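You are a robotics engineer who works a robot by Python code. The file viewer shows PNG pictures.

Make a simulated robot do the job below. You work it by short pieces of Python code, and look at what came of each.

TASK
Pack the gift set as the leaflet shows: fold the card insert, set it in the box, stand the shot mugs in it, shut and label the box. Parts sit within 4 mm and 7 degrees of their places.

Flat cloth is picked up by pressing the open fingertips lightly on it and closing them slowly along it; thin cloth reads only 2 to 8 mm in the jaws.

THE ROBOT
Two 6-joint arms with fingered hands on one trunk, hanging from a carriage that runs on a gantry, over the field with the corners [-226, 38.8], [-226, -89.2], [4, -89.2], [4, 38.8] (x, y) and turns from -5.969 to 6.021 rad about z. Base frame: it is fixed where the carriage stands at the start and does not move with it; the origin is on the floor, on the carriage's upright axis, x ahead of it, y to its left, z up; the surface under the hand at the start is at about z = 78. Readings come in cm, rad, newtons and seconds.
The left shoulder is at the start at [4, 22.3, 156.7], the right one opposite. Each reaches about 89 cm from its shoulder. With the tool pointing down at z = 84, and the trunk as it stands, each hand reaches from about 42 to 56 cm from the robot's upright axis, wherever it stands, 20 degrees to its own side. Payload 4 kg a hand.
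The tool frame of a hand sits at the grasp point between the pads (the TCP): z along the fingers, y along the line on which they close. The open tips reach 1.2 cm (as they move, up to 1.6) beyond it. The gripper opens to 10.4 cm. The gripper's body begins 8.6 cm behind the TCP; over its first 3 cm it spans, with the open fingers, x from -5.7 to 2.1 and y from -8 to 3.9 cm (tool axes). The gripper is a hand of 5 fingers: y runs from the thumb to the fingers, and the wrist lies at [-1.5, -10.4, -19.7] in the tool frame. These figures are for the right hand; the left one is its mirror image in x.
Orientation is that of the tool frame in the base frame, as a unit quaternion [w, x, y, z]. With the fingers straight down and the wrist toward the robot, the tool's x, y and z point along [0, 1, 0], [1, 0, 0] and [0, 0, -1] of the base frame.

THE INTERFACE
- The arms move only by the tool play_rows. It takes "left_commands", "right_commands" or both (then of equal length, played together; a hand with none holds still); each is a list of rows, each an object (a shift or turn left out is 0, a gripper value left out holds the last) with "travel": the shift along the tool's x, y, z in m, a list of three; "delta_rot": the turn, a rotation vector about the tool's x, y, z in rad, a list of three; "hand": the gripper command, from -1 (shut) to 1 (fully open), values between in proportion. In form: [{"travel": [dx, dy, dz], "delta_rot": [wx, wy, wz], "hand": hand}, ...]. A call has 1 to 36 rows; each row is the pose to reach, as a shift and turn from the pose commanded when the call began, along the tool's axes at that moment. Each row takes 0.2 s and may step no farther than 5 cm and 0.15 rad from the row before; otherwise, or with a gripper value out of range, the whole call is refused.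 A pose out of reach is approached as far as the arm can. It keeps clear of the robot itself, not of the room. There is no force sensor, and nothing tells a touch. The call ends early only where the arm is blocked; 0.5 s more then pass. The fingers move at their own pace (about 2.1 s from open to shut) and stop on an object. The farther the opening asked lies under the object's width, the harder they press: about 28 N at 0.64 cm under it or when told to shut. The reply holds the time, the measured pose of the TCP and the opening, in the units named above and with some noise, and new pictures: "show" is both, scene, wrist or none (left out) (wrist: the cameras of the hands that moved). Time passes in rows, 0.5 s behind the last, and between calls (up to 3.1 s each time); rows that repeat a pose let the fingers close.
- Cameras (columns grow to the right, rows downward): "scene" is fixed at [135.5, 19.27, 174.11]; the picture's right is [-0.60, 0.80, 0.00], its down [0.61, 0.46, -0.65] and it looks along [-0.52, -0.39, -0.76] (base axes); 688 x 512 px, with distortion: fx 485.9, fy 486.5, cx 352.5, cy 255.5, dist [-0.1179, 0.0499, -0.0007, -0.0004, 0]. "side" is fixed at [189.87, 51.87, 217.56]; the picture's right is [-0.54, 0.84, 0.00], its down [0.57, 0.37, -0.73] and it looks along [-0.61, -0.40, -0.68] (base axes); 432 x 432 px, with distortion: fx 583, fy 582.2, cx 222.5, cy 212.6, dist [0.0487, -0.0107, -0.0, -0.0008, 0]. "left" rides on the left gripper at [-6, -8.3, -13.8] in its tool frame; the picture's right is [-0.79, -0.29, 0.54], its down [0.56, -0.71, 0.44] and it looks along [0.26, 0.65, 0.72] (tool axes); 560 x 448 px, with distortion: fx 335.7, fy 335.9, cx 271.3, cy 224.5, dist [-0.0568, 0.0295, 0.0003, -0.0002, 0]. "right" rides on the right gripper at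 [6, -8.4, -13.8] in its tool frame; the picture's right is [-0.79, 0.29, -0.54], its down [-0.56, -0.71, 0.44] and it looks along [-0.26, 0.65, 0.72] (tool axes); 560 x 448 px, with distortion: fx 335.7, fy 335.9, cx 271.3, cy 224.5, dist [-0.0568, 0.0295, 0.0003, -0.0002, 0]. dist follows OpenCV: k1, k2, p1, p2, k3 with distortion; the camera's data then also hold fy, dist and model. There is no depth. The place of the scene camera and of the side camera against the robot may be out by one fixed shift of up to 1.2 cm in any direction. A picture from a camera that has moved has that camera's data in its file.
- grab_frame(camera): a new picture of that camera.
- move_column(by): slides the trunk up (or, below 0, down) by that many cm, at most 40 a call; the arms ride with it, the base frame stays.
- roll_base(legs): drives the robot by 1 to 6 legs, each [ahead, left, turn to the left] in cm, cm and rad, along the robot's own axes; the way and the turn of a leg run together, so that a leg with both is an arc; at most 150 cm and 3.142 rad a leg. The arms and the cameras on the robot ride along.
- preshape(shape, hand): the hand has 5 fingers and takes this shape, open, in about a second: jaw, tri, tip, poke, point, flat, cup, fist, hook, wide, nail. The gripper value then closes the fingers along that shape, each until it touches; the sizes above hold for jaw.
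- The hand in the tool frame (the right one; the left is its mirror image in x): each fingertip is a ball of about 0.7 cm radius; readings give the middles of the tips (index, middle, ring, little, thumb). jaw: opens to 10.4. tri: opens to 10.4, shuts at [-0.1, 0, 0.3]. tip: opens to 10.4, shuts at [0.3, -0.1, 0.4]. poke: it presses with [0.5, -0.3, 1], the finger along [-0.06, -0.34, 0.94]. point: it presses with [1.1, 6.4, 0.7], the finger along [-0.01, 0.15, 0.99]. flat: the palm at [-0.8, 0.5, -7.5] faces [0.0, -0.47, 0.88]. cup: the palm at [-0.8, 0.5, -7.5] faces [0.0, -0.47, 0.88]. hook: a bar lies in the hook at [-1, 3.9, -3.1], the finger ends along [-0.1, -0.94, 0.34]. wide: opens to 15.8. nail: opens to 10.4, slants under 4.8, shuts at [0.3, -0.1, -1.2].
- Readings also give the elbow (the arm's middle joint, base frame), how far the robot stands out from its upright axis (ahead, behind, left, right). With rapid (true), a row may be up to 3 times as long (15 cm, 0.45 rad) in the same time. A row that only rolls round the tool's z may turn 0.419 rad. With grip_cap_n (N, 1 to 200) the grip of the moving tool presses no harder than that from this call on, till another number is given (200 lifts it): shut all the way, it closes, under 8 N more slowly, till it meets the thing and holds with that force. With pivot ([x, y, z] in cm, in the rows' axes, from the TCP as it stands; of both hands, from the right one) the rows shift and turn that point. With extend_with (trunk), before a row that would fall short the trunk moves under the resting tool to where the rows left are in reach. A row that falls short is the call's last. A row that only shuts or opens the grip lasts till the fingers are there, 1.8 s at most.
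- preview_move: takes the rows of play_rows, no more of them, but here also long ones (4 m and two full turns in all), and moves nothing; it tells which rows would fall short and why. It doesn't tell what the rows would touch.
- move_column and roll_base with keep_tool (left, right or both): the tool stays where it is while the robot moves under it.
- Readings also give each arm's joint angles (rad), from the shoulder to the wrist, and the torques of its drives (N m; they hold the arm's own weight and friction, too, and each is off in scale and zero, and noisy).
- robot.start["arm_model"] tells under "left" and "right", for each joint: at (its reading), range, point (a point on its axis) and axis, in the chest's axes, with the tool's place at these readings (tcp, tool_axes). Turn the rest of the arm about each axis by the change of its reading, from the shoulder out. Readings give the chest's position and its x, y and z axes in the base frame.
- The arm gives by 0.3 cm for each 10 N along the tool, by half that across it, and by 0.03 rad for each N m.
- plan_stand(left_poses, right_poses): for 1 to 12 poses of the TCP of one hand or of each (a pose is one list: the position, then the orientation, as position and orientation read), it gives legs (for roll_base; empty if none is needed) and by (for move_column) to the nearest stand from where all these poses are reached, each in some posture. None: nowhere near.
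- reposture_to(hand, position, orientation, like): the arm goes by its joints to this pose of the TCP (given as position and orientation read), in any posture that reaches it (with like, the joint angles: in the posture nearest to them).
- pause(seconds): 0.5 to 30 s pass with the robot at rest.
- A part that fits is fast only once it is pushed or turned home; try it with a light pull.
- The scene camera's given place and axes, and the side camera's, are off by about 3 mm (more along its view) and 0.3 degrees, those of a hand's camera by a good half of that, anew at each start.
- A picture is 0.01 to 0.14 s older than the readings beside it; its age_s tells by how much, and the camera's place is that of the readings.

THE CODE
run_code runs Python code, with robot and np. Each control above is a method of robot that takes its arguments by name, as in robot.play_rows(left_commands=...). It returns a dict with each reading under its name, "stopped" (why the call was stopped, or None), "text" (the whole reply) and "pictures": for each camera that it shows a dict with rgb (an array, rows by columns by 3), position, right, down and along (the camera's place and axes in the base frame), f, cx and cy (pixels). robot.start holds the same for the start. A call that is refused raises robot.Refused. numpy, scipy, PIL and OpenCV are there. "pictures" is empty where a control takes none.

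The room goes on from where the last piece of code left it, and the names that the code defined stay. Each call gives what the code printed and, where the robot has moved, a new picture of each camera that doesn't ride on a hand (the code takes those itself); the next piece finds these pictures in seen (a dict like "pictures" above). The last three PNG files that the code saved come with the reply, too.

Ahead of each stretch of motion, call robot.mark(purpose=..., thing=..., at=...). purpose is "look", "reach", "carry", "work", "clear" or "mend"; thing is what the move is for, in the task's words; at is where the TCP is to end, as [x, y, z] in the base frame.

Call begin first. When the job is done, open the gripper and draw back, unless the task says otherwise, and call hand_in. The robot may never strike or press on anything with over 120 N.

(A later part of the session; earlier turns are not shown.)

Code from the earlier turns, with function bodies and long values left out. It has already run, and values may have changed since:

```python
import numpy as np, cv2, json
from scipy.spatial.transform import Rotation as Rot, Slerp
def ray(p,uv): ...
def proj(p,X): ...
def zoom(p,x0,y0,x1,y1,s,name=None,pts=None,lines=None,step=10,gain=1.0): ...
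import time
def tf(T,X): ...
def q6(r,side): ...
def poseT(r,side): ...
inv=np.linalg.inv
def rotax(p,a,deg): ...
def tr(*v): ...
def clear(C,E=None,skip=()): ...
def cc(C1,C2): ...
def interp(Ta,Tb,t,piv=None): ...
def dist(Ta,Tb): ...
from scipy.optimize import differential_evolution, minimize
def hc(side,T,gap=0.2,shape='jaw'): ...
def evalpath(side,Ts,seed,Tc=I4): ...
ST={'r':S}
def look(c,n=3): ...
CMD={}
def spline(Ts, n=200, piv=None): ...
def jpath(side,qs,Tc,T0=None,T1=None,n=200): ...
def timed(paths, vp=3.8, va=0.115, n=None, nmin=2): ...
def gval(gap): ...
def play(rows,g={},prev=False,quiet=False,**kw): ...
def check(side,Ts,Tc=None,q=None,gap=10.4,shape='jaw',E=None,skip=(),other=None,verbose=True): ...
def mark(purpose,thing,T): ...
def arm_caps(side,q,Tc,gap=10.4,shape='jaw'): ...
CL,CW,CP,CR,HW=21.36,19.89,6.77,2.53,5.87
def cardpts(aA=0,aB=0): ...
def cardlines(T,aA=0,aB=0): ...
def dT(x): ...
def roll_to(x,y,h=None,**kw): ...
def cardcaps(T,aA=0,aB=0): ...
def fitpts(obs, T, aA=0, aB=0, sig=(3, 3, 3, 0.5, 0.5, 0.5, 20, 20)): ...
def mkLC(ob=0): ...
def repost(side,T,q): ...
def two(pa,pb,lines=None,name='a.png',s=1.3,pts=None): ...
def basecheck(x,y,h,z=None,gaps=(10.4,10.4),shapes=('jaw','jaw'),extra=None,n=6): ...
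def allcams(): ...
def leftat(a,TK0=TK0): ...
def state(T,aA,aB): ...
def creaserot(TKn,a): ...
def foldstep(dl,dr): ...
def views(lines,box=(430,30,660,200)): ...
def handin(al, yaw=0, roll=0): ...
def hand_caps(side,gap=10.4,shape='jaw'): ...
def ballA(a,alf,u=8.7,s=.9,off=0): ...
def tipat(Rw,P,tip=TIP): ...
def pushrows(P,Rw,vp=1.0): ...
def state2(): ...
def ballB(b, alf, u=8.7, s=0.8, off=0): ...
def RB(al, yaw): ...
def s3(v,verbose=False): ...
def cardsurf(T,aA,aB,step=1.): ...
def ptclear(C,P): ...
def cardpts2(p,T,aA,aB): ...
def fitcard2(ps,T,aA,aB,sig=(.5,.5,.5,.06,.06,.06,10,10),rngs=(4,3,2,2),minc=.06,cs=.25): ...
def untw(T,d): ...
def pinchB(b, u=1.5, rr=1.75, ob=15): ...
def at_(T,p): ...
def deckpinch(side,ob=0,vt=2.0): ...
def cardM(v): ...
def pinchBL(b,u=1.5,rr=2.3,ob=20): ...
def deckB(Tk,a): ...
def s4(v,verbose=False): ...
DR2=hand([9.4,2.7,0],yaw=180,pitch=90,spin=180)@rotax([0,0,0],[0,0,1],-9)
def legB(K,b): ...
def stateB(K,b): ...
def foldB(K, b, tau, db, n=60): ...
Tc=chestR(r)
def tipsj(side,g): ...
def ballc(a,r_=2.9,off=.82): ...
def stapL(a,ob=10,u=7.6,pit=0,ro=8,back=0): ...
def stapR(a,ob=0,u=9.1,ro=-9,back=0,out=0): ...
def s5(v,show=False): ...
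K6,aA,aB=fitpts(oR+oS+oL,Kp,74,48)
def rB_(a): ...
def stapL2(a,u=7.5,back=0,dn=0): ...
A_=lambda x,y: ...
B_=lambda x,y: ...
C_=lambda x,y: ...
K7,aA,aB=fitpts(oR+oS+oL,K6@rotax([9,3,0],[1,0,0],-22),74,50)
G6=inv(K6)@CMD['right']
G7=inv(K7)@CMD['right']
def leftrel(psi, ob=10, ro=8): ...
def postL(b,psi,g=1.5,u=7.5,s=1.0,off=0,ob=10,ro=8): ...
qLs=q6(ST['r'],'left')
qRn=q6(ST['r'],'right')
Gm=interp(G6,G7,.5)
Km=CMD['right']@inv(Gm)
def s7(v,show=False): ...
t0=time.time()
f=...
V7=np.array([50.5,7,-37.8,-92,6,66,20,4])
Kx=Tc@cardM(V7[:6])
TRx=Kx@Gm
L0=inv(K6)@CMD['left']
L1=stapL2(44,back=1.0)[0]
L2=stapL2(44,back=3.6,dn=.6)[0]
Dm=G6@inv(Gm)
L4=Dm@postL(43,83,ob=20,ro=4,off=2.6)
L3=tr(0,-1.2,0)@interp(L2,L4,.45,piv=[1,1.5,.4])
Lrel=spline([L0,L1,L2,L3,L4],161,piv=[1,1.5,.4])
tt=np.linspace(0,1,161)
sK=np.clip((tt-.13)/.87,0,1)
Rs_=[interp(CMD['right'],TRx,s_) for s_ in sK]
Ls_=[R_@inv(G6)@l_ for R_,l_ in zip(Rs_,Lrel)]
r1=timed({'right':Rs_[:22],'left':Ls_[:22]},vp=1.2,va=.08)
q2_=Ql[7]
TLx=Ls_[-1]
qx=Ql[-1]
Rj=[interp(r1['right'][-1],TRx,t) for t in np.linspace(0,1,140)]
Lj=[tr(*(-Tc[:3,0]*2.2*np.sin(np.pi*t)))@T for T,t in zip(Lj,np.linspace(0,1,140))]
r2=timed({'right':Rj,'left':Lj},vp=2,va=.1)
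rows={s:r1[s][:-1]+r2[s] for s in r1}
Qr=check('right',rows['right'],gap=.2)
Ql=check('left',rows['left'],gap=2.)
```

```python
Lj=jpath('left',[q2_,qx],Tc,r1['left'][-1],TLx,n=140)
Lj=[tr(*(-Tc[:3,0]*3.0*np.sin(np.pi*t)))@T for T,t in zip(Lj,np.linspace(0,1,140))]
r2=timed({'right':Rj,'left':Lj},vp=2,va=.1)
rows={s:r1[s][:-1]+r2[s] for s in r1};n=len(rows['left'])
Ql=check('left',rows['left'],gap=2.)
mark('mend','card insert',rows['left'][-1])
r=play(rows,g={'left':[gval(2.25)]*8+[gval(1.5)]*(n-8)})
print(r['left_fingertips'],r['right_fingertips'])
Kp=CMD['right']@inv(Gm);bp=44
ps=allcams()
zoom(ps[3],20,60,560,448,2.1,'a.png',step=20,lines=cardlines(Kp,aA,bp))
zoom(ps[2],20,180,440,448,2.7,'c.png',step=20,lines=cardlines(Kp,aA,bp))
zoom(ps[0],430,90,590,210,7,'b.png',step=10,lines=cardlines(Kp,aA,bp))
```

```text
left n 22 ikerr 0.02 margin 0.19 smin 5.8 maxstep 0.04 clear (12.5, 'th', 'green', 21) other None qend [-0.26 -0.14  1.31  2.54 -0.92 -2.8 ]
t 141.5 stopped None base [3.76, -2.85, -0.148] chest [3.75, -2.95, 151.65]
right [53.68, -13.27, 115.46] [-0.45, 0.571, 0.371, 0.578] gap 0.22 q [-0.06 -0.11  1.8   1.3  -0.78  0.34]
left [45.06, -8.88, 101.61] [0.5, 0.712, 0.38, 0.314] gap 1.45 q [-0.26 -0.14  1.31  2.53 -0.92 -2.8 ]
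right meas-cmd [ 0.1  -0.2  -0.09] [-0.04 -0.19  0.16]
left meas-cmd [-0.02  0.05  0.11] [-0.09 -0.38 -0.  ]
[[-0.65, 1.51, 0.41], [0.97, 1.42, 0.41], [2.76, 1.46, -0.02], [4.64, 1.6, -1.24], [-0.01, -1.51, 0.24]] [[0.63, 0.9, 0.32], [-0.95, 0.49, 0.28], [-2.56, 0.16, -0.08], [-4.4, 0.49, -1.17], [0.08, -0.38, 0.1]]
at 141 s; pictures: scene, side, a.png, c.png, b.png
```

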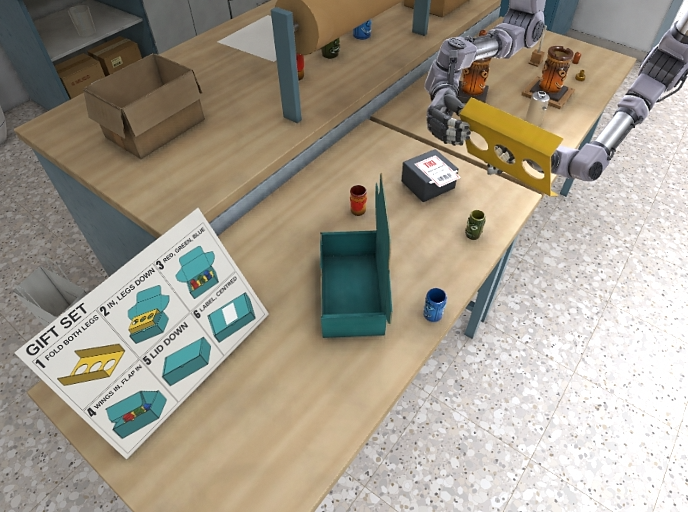

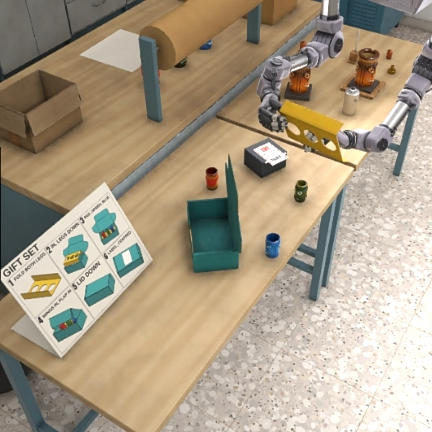

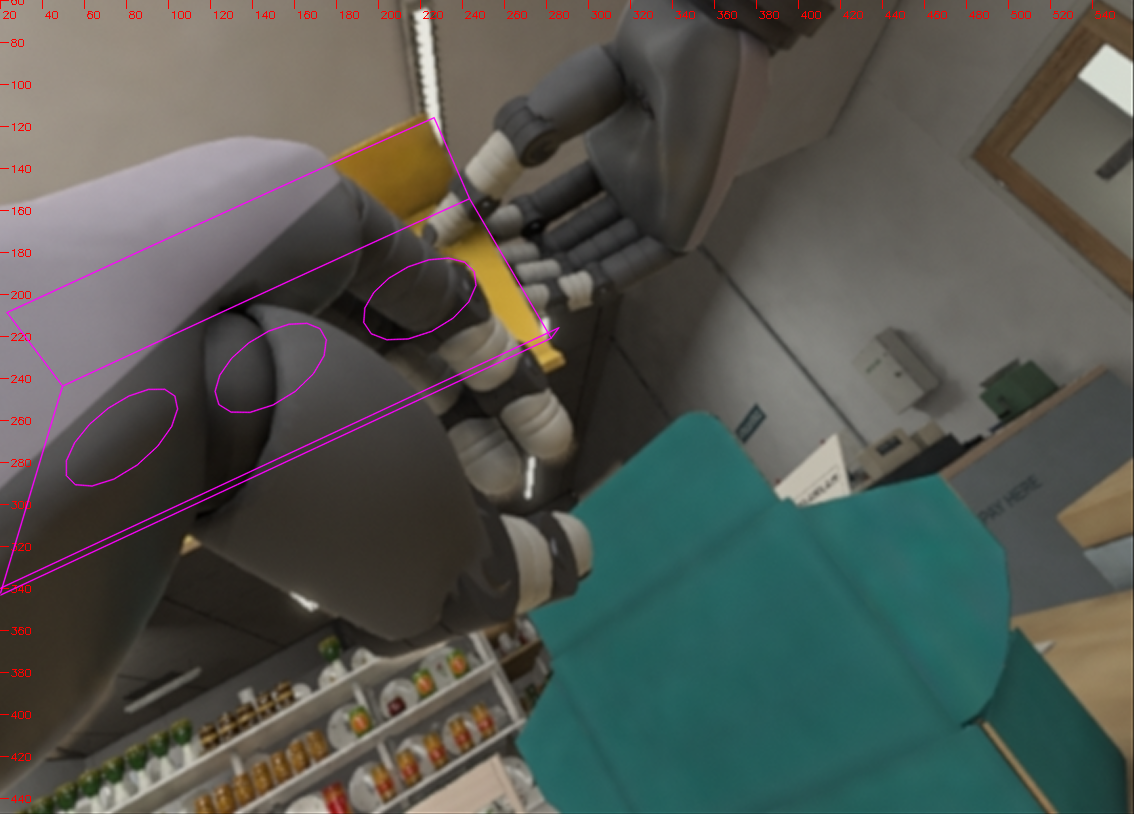

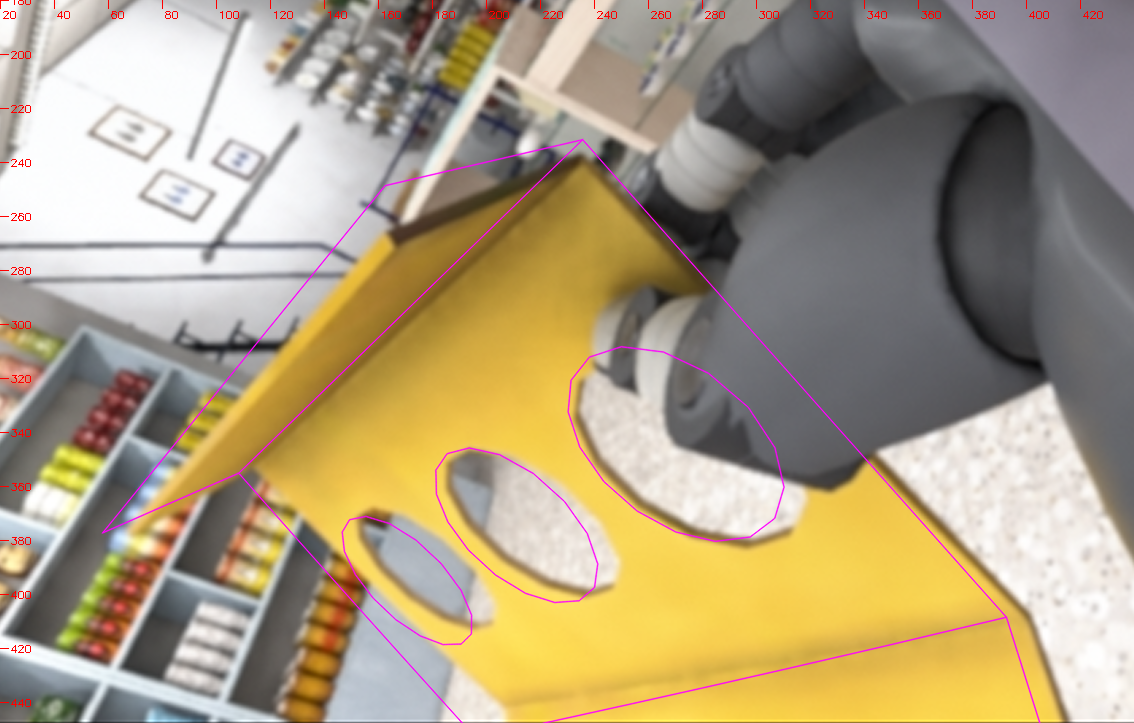

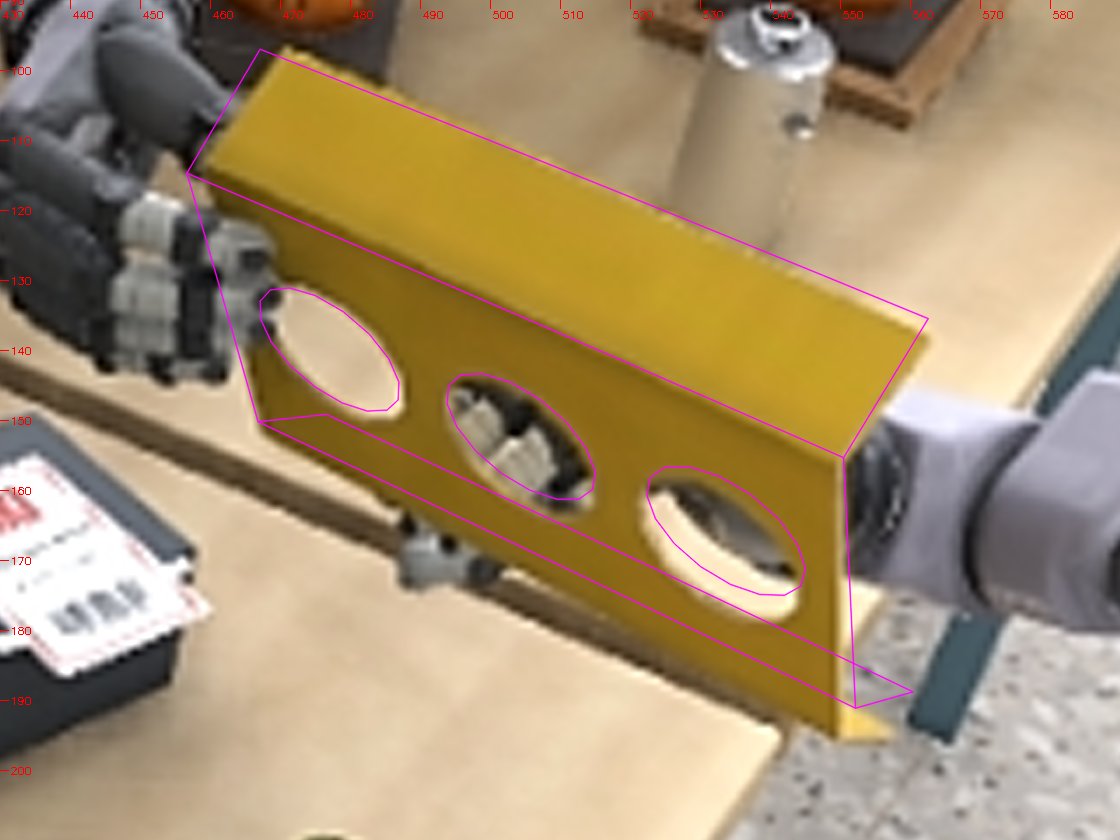

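```python
A_=lambda x,y:np.array([20+x/2.7,180+y/2.7]);B_=lambda x,y:np.array([430+x/7,90+y/7]);C_=lambda x,y:np.array([20+x/2.1,60+y/2.1])
oR=[(ps[2],('c',1,1),A_(582,160)),(ps[2],('e',1,1),A_(392,238)),(ps[2],('e',-1,1),A_(130,532)),(ps[2],('c',-1,1),A_(252,462)),(ps[2],('c',1,-1),A_(1033,618)),(ps[2],('c',-1,-1),A_(500,700)),(ps[2],('h',-1),A_(427,569)),(ps[2],('h',0),A_(533,521))]
oS=[(ps[0],('c',1,1),B_(197,172)),(ps[0],('e',1,1),B_(283,47)),(ps[0],('e',-1,1),B_(932,340)),(ps[0],('c',-1,1),B_(840,468)),(ps[0],('c',-1,-1),B_(840,737)),(ps[0],('e',-1,-1),B_(898,737)),(ps[0],('c',1,-1),B_(262,430)),(ps[0],('h',0),B_(520,447)),(ps[0],('h',-1),B_(720,548))]
oL=[(ps[3],('e',1,-1),C_(562,359)),(ps[3],('e',1,1),C_(425,116))]
K8,aA,aB=fitpts(oR+oS+oL,Kp,74,44)
def stateS(K):
    r=ST['r'];TR=poseT(r,'right');TL=poseT(r,'left')
    D=inv(K)@TR;print(' right hand turn vs deck',np.round(np.degrees(Rot.from_matrix(D[:3,:3]@DR2[:3,:3].T).as_rotvec()),1),'tips',np.round(tf(D,r['right_fingertips']),2).tolist())
    print(' left tips',np.round(tf(inv(K)@TL,r['left_fingertips']),2).tolist(),'left z axis',np.round((inv(K)@TL)[:3,2],2))
stateS(K8)
seq=[postL(b_,83,ob=20,ro=4,s=s_,off=o_) for b_,s_,o_ in((44,1.3,1.2),(44,1.3,.2),(56,1.2,0),(68,1.15,0),(80,1.1,0),(92,1.05,0),(104,1.0,0),(114,1.0,0))]
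P=[K8@T for T in seq];Ql=check('left',P,gap=1.5,other=arm_caps('right',q6(ST['r'],'right'),Tc,.2))
for T in seq:print(np.round(tf(T,tipsj('left',1.5))[:3],2).tolist())
print(np.round(Ql,2))
```

```text
pts res [ 1.1  0.8 -0.6  0.4 -1.4  0.1  1.1  0.4 -6.6 -0.4 -0.6  2.5 -1.2 -0.9 -2.   0.1 -0.1  0.1 -0.8  1.4 -1.4  0.7 -1.4  1.2 -0.9  0.8 -1.1  0.5 -0.8
  0.9 -1.   0.9 -1.3  0.9  0.5 -0.6  2.3 -0.3] legs [73.59 41.16]
 right hand turn vs deck [ 7.7 -6.  -0.4] tips [[9.22, 3.9, -0.46], [9.24, 2.27, -0.52], [9.59, 0.63, -0.63], [10.74, -1.05, -1.36], [9.31, 3.01, 0.63]]
 left tips [[9.34, -11.94, 3.91], [7.79, -11.89, 3.43], [5.96, -11.73, 3.31], [3.81, -11.52, 3.93], [8.5, -14.9, 3.6]] left z axis [ 0.3   0.07 -0.95]
left n 8 ikerr 0.01 margin 0.22 smin 5.5 maxstep 0.07 clear (12.3, 'th', 'green', 0) other (5.9, 'f0', 'f3', 7) qend [-0.27 -0.17  1.54  2.37 -0.82 -2.6 ]
[[9.06, -11.29, 2.56], [7.5, -11.09, 2.0], [5.79, -10.88, 1.81]]
[[9.06, -10.33, 2.3], [7.5, -10.13, 1.74], [5.79, -9.92, 1.55]]
[[9.06, -9.47, 2.91], [7.5, -9.27, 2.35], [5.79, -9.06, 2.16]]
[[9.06, -8.71, 3.38], [7.5, -8.51, 2.82], [5.79, -8.31, 2.63]]
[[9.06, -7.89, 3.69], [7.5, -7.69, 3.13], [5.79, -7.48, 2.93]]
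[[9.06, -7.02, 3.82], [7.5, -6.82, 3.26], [5.79, -6.62, 3.07]]
[[9.06, -6.16, 3.77], [7.5, -5.96, 3.21], [5.79, -5.76, 3.02]]
[[9.06, -5.59, 3.72], [7.5, -5.39, 3.16], [5.79, -5.19, 2.97]]
[[-0.18 -0.11  1.23  2.54 -0.99 -2.78]
 [-0.18 -0.12  1.26  2.52 -0.96 -2.76]
 [-0.21 -0.13  1.33  2.5  -0.93 -2.73]
 [-0.24 -0.14  1.39  2.47 -0.9  -2.71]
 [-0.25 -0.14  1.44  2.45 -0.88 -2.68]
 [-0.26 -0.15  1.48  2.42 -0.85 -2.65]
 [-0.27 -0.16  1.52  2.39 -0.83 -2.62]
 [-0.27 -0.17  1.54  2.37 -0.82 -2.6 ]]
at 141 s; pictures: none, as the robot has not moved
```

```python
PL=lambda b_,s_,o_=0,psi=83,**k:postL(b_,psi,**{**dict(ob=19,ro=11,u=7.8),**k},s=s_,off=o_)
seq=[PL(42,1.0,1.5),PL(42,1.3,.7),PL(42,1.3,0),PL(53,1.25),PL(64,1.2),PL(76,1.15)]
P=[K8@T for T in seq];Ql=check('left',P,gap=1.5,other=arm_caps('right',q6(ST['r'],'right'),Tc,.2))
print(np.round(tf(seq[2],tipsj('left',1.5))[:3],2).tolist())
mark('work','card insert',P[-1])
r=play({'left':P})
print(r['left_fingertips'],r['right_fingertips'])
Kp=K8;bp=76
ps=allcams()
zoom(ps[3],20,60,560,448,2.1,'a.png',step=20,lines=cardlines(Kp,aA,bp))
zoom(ps[2],20,180,440,448,2.7,'c.png',step=20,lines=cardlines(Kp,aA,bp))
zoom(ps[0],430,90,590,210,7,'b.png',step=10,lines=cardlines(Kp,aA,bp))
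```

```text
left n 6 ikerr 0.01 margin 0.16 smin 5.7 maxstep 0.05 clear (12.0, 'th', 'green', 0) other (7.5, 'f1', 'f3', 5) qend [-0.24 -0.13  1.45  2.38 -0.89 -2.73]
[[9.34, -10.42, 2.08], [7.8, -10.03, 1.58], [6.12, -9.62, 1.46]]
Traceback (most recent call last):
  File "code137", line 7, in <module>
    r=play({'left':P})
  File "code23", line 51, in play
    r=robot.play_rows(**args,**kw);ST['r']=r
Refused: row 1 steps farther than a row can; nothing moved
at 141 s; pictures: scene, side
```

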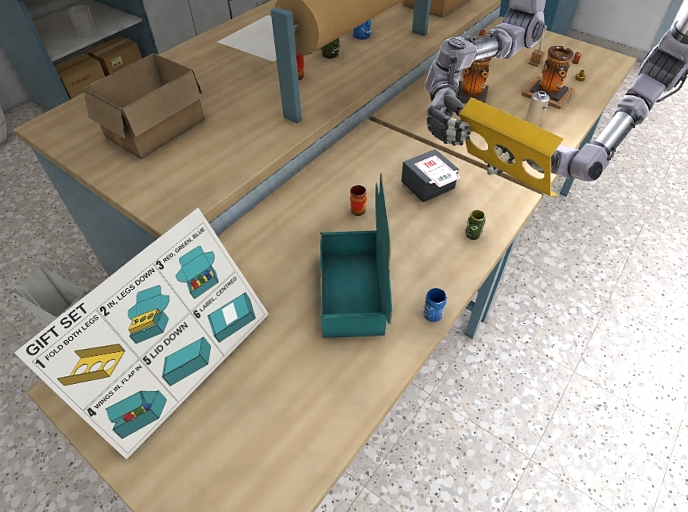

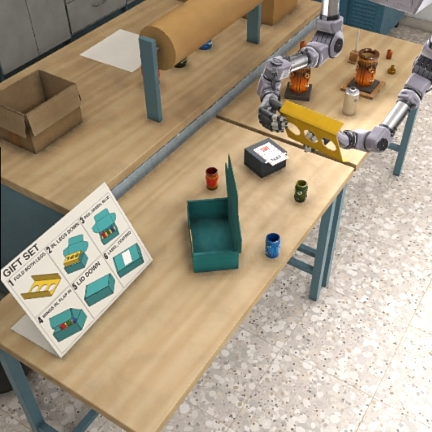

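```python
PL=lambda b_,s_,o_=0,psi=83,**k:postL(b_,psi,**{**dict(ob=19,ro=-3,u=7.7),**k},s=s_,off=o_)
seq=[PL(42,1.0,1.5),PL(42,1.3,.7),PL(42,1.3,0),PL(53,1.25),PL(64,1.2),PL(76,1.15)]
P=[K8@T for T in seq];P=[interp(CMD['left'],P[0],.5)]+P;Ql=check('left',P,gap=1.5,other=arm_caps('right',q6(ST['r'],'right'),Tc,.2))
print(np.round(tf(seq[2],tipsj('left',1.5))[:3],2).tolist(),dist(CMD['left'],P[0]))
mark('work','card insert',P[-1])
r=play({'left':P})
print(r['left_fingertips'],r['right_fingertips'])
Kp=K8;bp=76
ps=allcams()
zoom(ps[3],20,60,560,448,2.1,'a.png',step=20,lines=cardlines(Kp,aA,bp))
zoom(ps[2],20,180,440,448,2.7,'c.png',step=20,lines=cardlines(Kp,aA,bp))
zoom(ps[0],430,90,590,210,7,'b.png',step=10,lines=cardlines(Kp,aA,bp))
```

```text
left n 7 ikerr 0.01 margin 0.20 smin 5.7 maxstep 0.06 clear (12.2, 'th', 'green', 1) other (7.4, 'f0', 'f3', 6) qend [-0.26 -0.17  1.39  2.55 -0.88 -2.7 ]
[[9.27, -10.02, 2.14], [7.7, -10.03, 1.58], [5.98, -10.03, 1.39]] (np.float64(0.6354271819629734), 0.057172593792816646)
t 143.3 stopped None base [3.76, -2.85, -0.148] chest [3.75, -2.94, 151.65]
left [46.59, -9.65, 105.08] [0.533, 0.686, 0.405, 0.285] gap 1.49 q [-0.26 -0.17  1.41  2.54 -0.86 -2.69]
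left meas-cmd [-0.14  0.06 -0.04] [0.09 0.51 0.15]
[[-0.67, 1.35, 0.38], [1.03, 1.21, 0.33], [2.71, 1.41, 0.08], [4.64, 1.6, -1.24], [-0.01, -1.51, 0.24]] [[0.57, 0.87, 0.36], [-1.05, 0.67, 0.33], [-2.53, 0.14, -0.13], [-4.4, 0.49, -1.17], [0.01, -0.59, 0.2]]
at 143 s; pictures: scene, side, a.png, c.png, b.png
```

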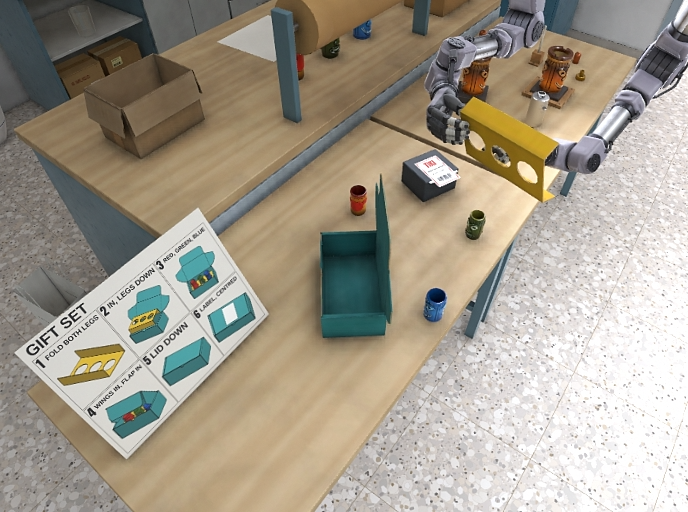

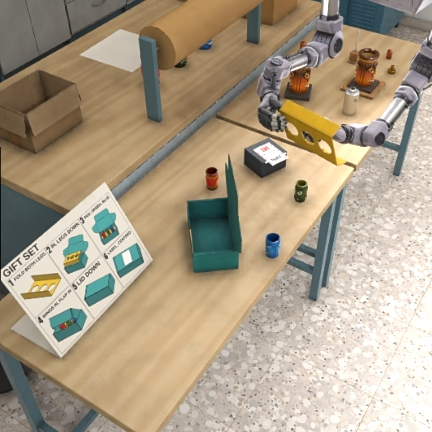

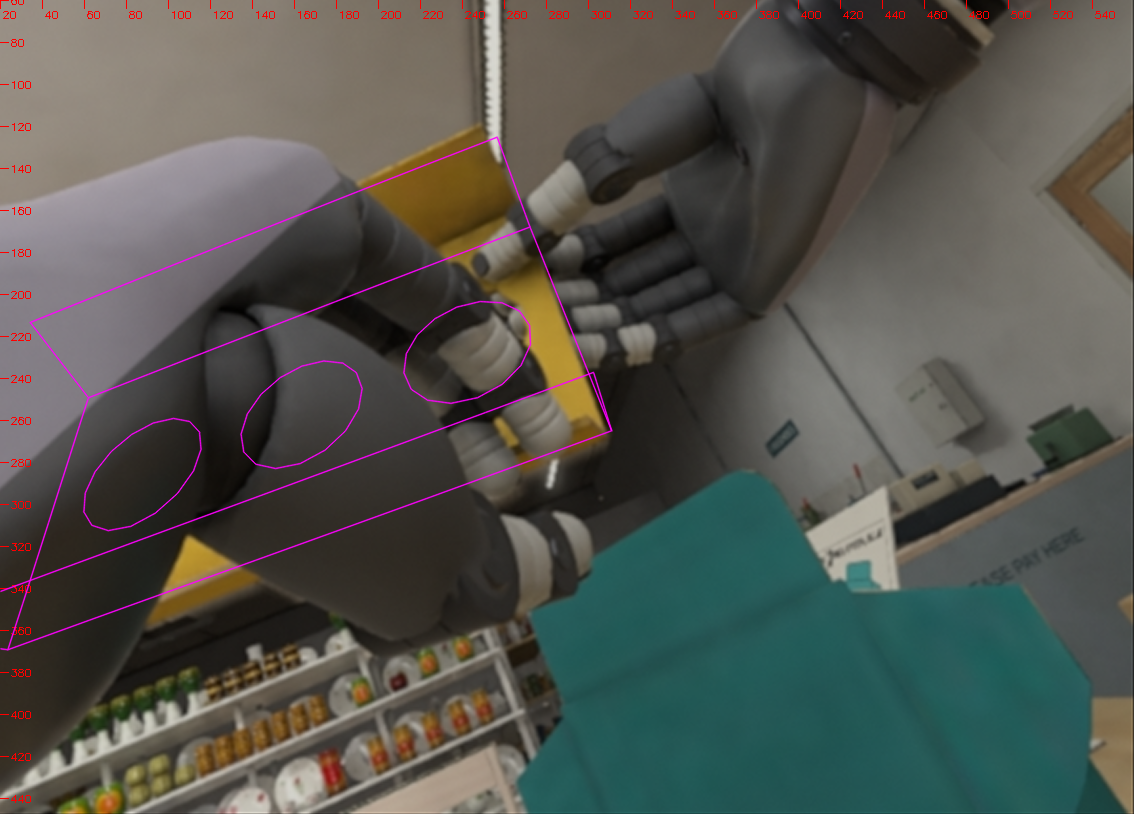

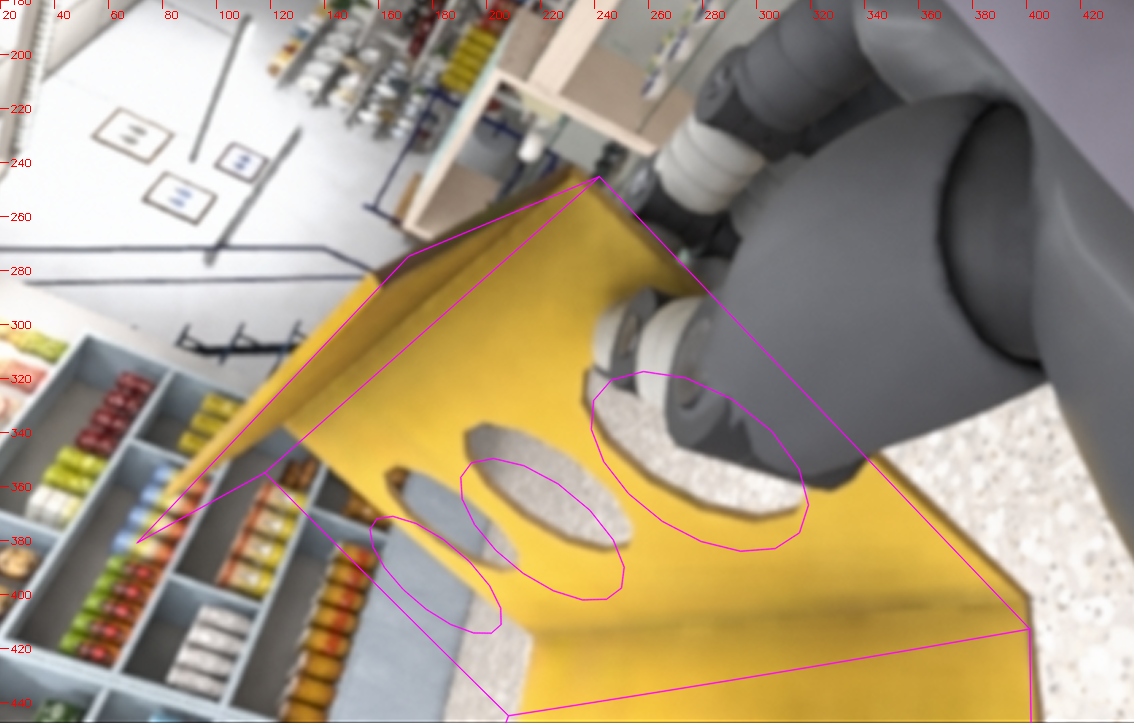

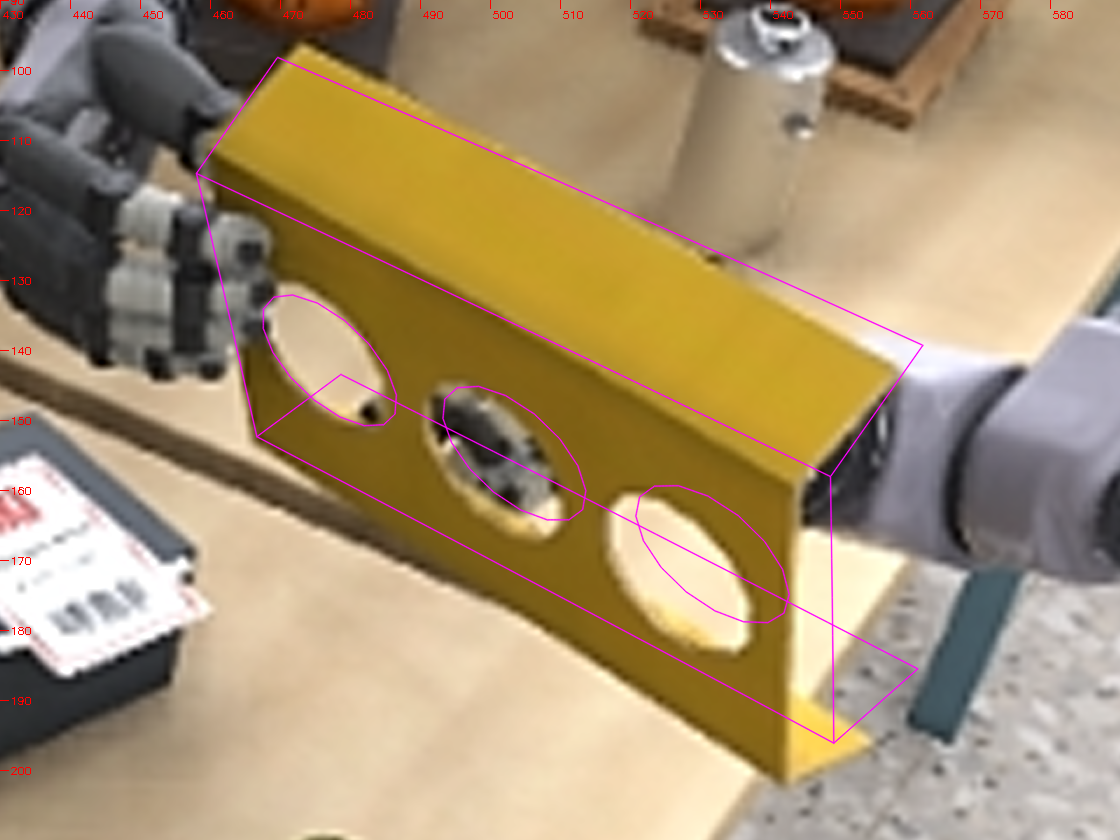

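```python
oR=[(ps[2],('c',1,1),A_(573,168)),(ps[2],('e',1,1),A_(377,280)),(ps[2],('e',-1,1),A_(158,500)),(ps[2],('c',-1,1),A_(283,425)),(ps[2],('c',1,-1),A_(1029,600)),(ps[2],('c',-1,-1),A_(533,632)),(ps[2],('h',-1),A_(452,518)),(ps[2],('h',0),A_(548,486))]
oS=[(ps[0],('c',1,1),B_(207,152)),(ps[0],('e',1,1),B_(300,43)),(ps[0],('e',-1,1),B_(898,370)),(ps[0],('c',-1,1),B_(795,482)),(ps[0],('c',-1,-1),B_(787,783)),(ps[0],('e',-1,-1),B_(873,741)),(ps[0],('c',1,-1),B_(258,440)),(ps[0],('h',0),B_(494,461)),(ps[0],('h',-1),B_(679,572))]
oL=[(ps[3],('e',1,-1),C_(592,420)),(ps[3],('c',1,-1),C_(606,445)),(ps[3],('e',1,1),C_(482,123))]
K9,aA,aB=fitpts(oR+oS+oL,K8,74,66)
stateS(K9);print('turn',np.degrees(Rot.from_matrix((inv(K8)@K9)[:3,:3]).as_rotvec()))
b=np.radians(aB);print('edge',-HW-4.08*np.cos(b),4.08*np.sin(b))
views(cardlines(K9,aA,aB),box=(400,70,630,240))
```

```text
pts res [ 1.6  3.7 -0.9  0.7  0.9 -1.6 -0.8 -0.  -3.7 -2.5 -0.8  1.4 -0.6  0.6 -0.9  0.7 -0.5  0.4 -0.7  0.5 -0.3 -0.5 -0.6  1.1 -0.9  0.3 -0.6  0.7 -1.7
  0.5 -0.7  0.3 -0.9  0.5 -0.1 -0.2  1.3 -5.   2.4  1.8] legs [71.46 65.8 ]
 right hand turn vs deck [ 2.7 -0.9  0.6] tips [[8.98, 3.59, -0.49], [9.03, 1.97, -0.62], [9.5, 0.41, -0.39], [10.57, -1.33, -1.1], [9.13, 2.75, 0.83]]
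 left tips [[9.8, -8.09, 4.54], [8.15, -8.34, 4.18], [6.45, -8.25, 4.02], [4.26, -8.22, 4.84], [9.32, -10.99, 4.48]] left z axis [ 0.24  0.03 -0.97]
turn [ 5.12 -5.07 -1.2 ]
edge -7.542567050279597 3.721413637627375
at 143 s; pictures: a.png, b.png
```

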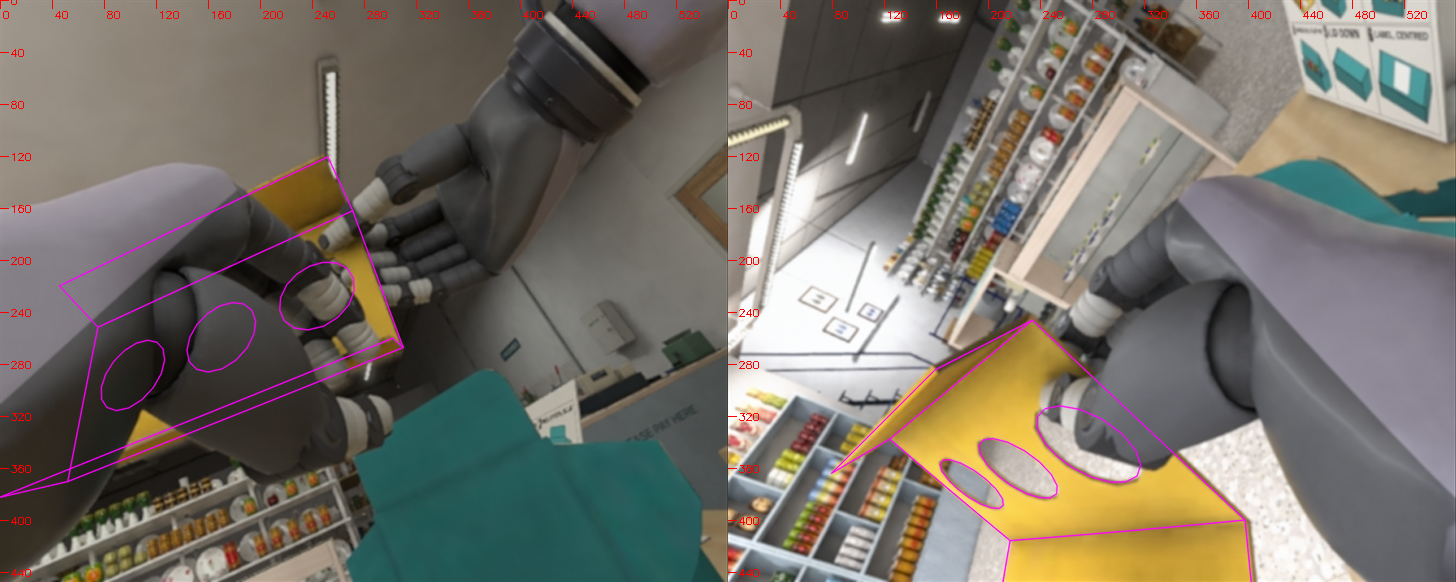

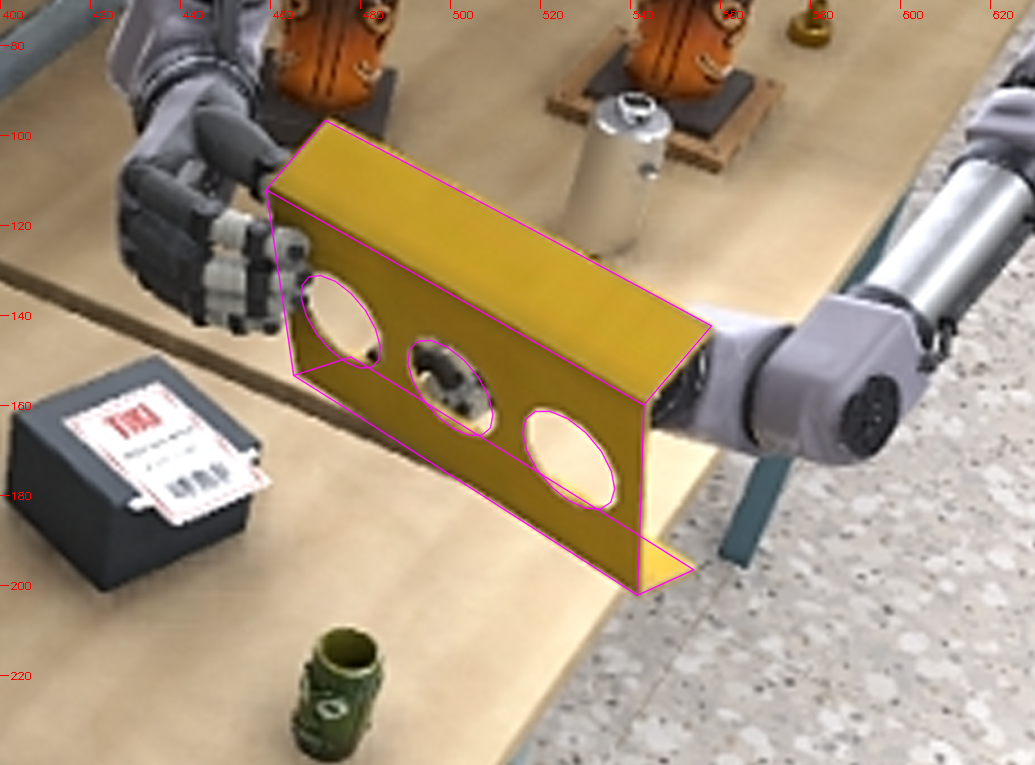

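```python
r=ST['r'];TL=poseT(r,'left');tp=tf(TL,r['left_fingertips'])
pl=look('left',8)
zoom(pl,220,215,330,305,10,'a.png',step=10,gain=1.5)
zoom(pl,70,290,170,380,10,'c.png',step=10,gain=1.5)
sd=look('side',8);uv=proj(sd,tp[1]);zoom(sd,uv[0]-35,uv[1]-30,uv[0]+55,uv[1]+35,12,'b.png',step=10,pts=tp,lines=cardlines(K9,aA,aB)[:3])
```

```text
at 143 s; pictures: a.png, c.png, b.png
```

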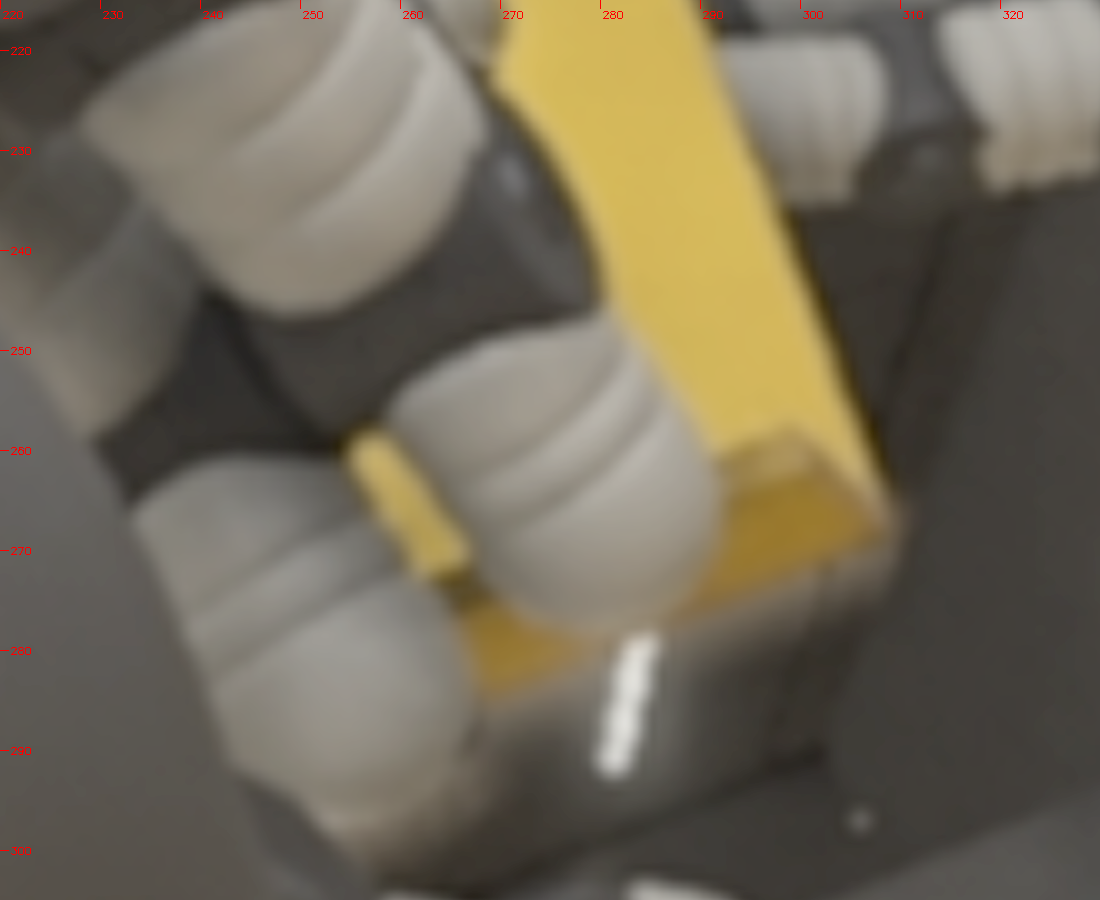

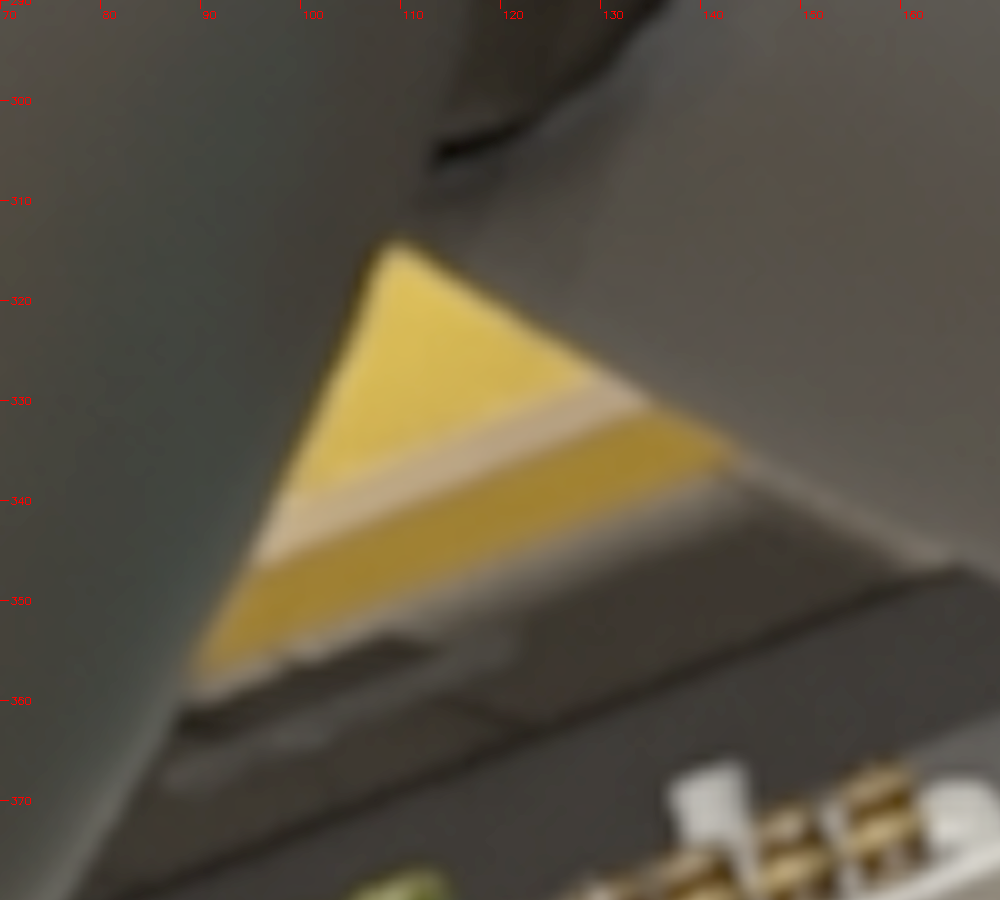

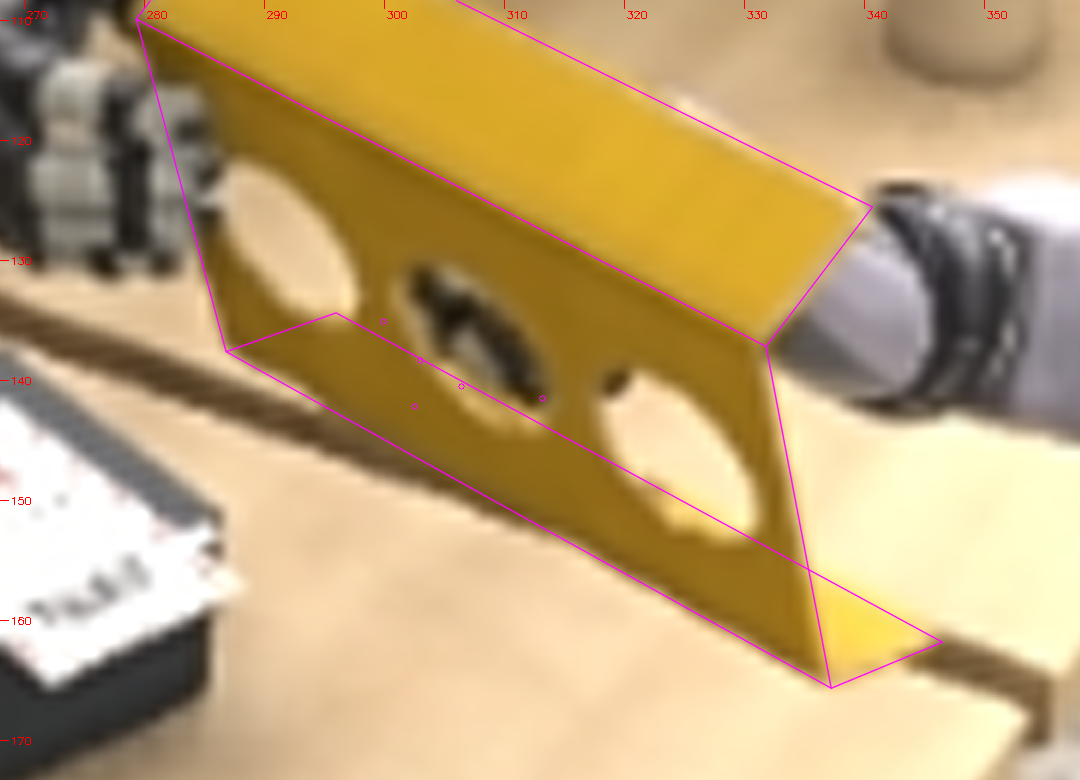

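```python
def inTool(p,uv,x,TL):
    o=p['position'];d=ray(p,np.array(uv,float));o=tf(inv(TL),o);d=inv(TL)[:3,:3]@np.ravel(d);t=(x-o[0])/d[0];return np.round(o+t*d,2)
zoom(pl,150,130,330,330,5,'a.png',step=10,gain=1.5,pts=tp)
for nm,uv,x in(('pip',(241,193),-1.55),('dip',(273.5,235),-1.35),('tip',(279,265),-.67)):
    print(nm,inTool(pl,uv,x,TL))
```

```text
pip [-1.55  3.33 -3.89]
dip [-1.35  2.19 -1.35]
tip [-0.67  1.12 -0.41]
at 143 s; pictures: a.png
```

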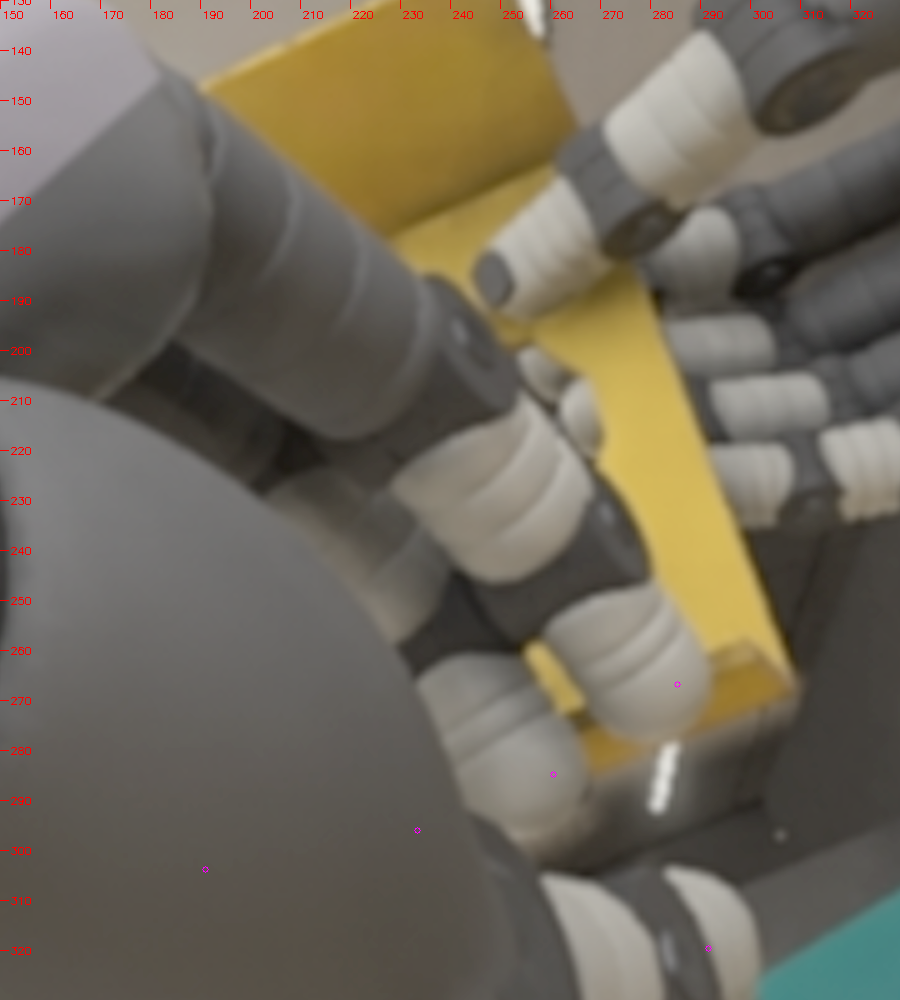

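```python
Lc=inv(K9)@CMD['left'];tm=tipsj('left',1.5)[1];c0=tf(Lc,tm);print(c0)
pts=[(-7.95,3.75),(-7.5,3.45),(-6.95,3.3),(-6.35,3.2),(-5.75,3.15)]
for dps in(0,8,14):
    P=[K9@tipat((rotax([0,0,0],[1,0,0],dps*(i+1)/5)@Lc)[:3,:3],[c0[0],v_,n_],tm) for i,(v_,n_) in enumerate(pts)]
    Ql=check('left',P,gap=1.5,other=arm_caps('right',q6(ST['r'],'right'),Tc,.2))
```

```text
[ 8.19 -7.99  4.01]
left n 5 ikerr 0.02 margin 0.21 smin 5.5 maxstep 0.03 clear (15.6, 'th', 'green', 0) other (5.5, 'f0', 'f3', 4) qend [-0.25 -0.19  1.46  2.49 -0.81 -2.65]
left n 5 ikerr 0.01 margin 0.22 smin 5.9 maxstep 0.03 clear (14.8, 'wristB', 'green', 4) other (5.5, 'f0', 'f3', 4) qend [-0.16 -0.16  1.25  2.62 -1.04 -2.78]
left n 5 ikerr 0.00 margin 0.14 smin 5.6 maxstep 0.07 clear (12.7, 'wristB', 'green', 4) other (5.5, 'f0', 'f3', 4) qend [-0.07 -0.15  1.07  2.68 -1.22 -2.86]
at 143 s; pictures: none, as the robot has not moved
```

```python
pts=[(-7.7,3.55),(-7.25,3.2),(-6.7,3.05),(-6.1,3.0),(-5.5,2.95)]
P=[K9@tipat((rotax([0,0,0],[1,0,0],8*(i+1)/5)@Lc)[:3,:3],[c0[0]-.05*i,v_,n_],tm) for i,(v_,n_) in enumerate(pts)]
mark('work','card insert',P[-1])
r=play({'left':P})
print(r['left_fingertips'],r['right_fingertips'])
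Kp=K9;bp=105
ps=allcams()
zoom(ps[3],60,100,400,400,3.2,'a.png',step=20,lines=cardlines(Kp,aA,bp),gain=1.3)
zoom(ps[2],20,180,440,448,2.7,'c.png',step=20,lines=cardlines(Kp,aA,bp))
zoom(ps[0],430,90,590,210,7,'b.png',step=10,lines=cardlines(Kp,aA,bp))
```

```text
t 144.8 stopped None base [3.76, -2.85, -0.148] chest [3.74, -2.95, 151.65]
left [48.41, -10.2, 107.11] [0.576, 0.654, 0.37, 0.321] gap 1.49 q [-0.16 -0.16  1.26  2.62 -1.03 -2.78]
left meas-cmd [-0.13  0.09  0.02] [0.05 0.06 0.39]
[[-0.67, 1.35, 0.38], [0.97, 1.51, 0.56], [2.75, 1.73, 0.1], [4.64, 1.6, -1.24], [-0.01, -1.51, 0.24]] [[0.59, 0.7, 0.37], [-1.05, 0.67, 0.33], [-2.64, 0.41, -0.1], [-4.4, 0.49, -1.17], [-0.03, -0.53, 0.2]]
at 145 s; pictures: scene, side, a.png, c.png, b.png
```

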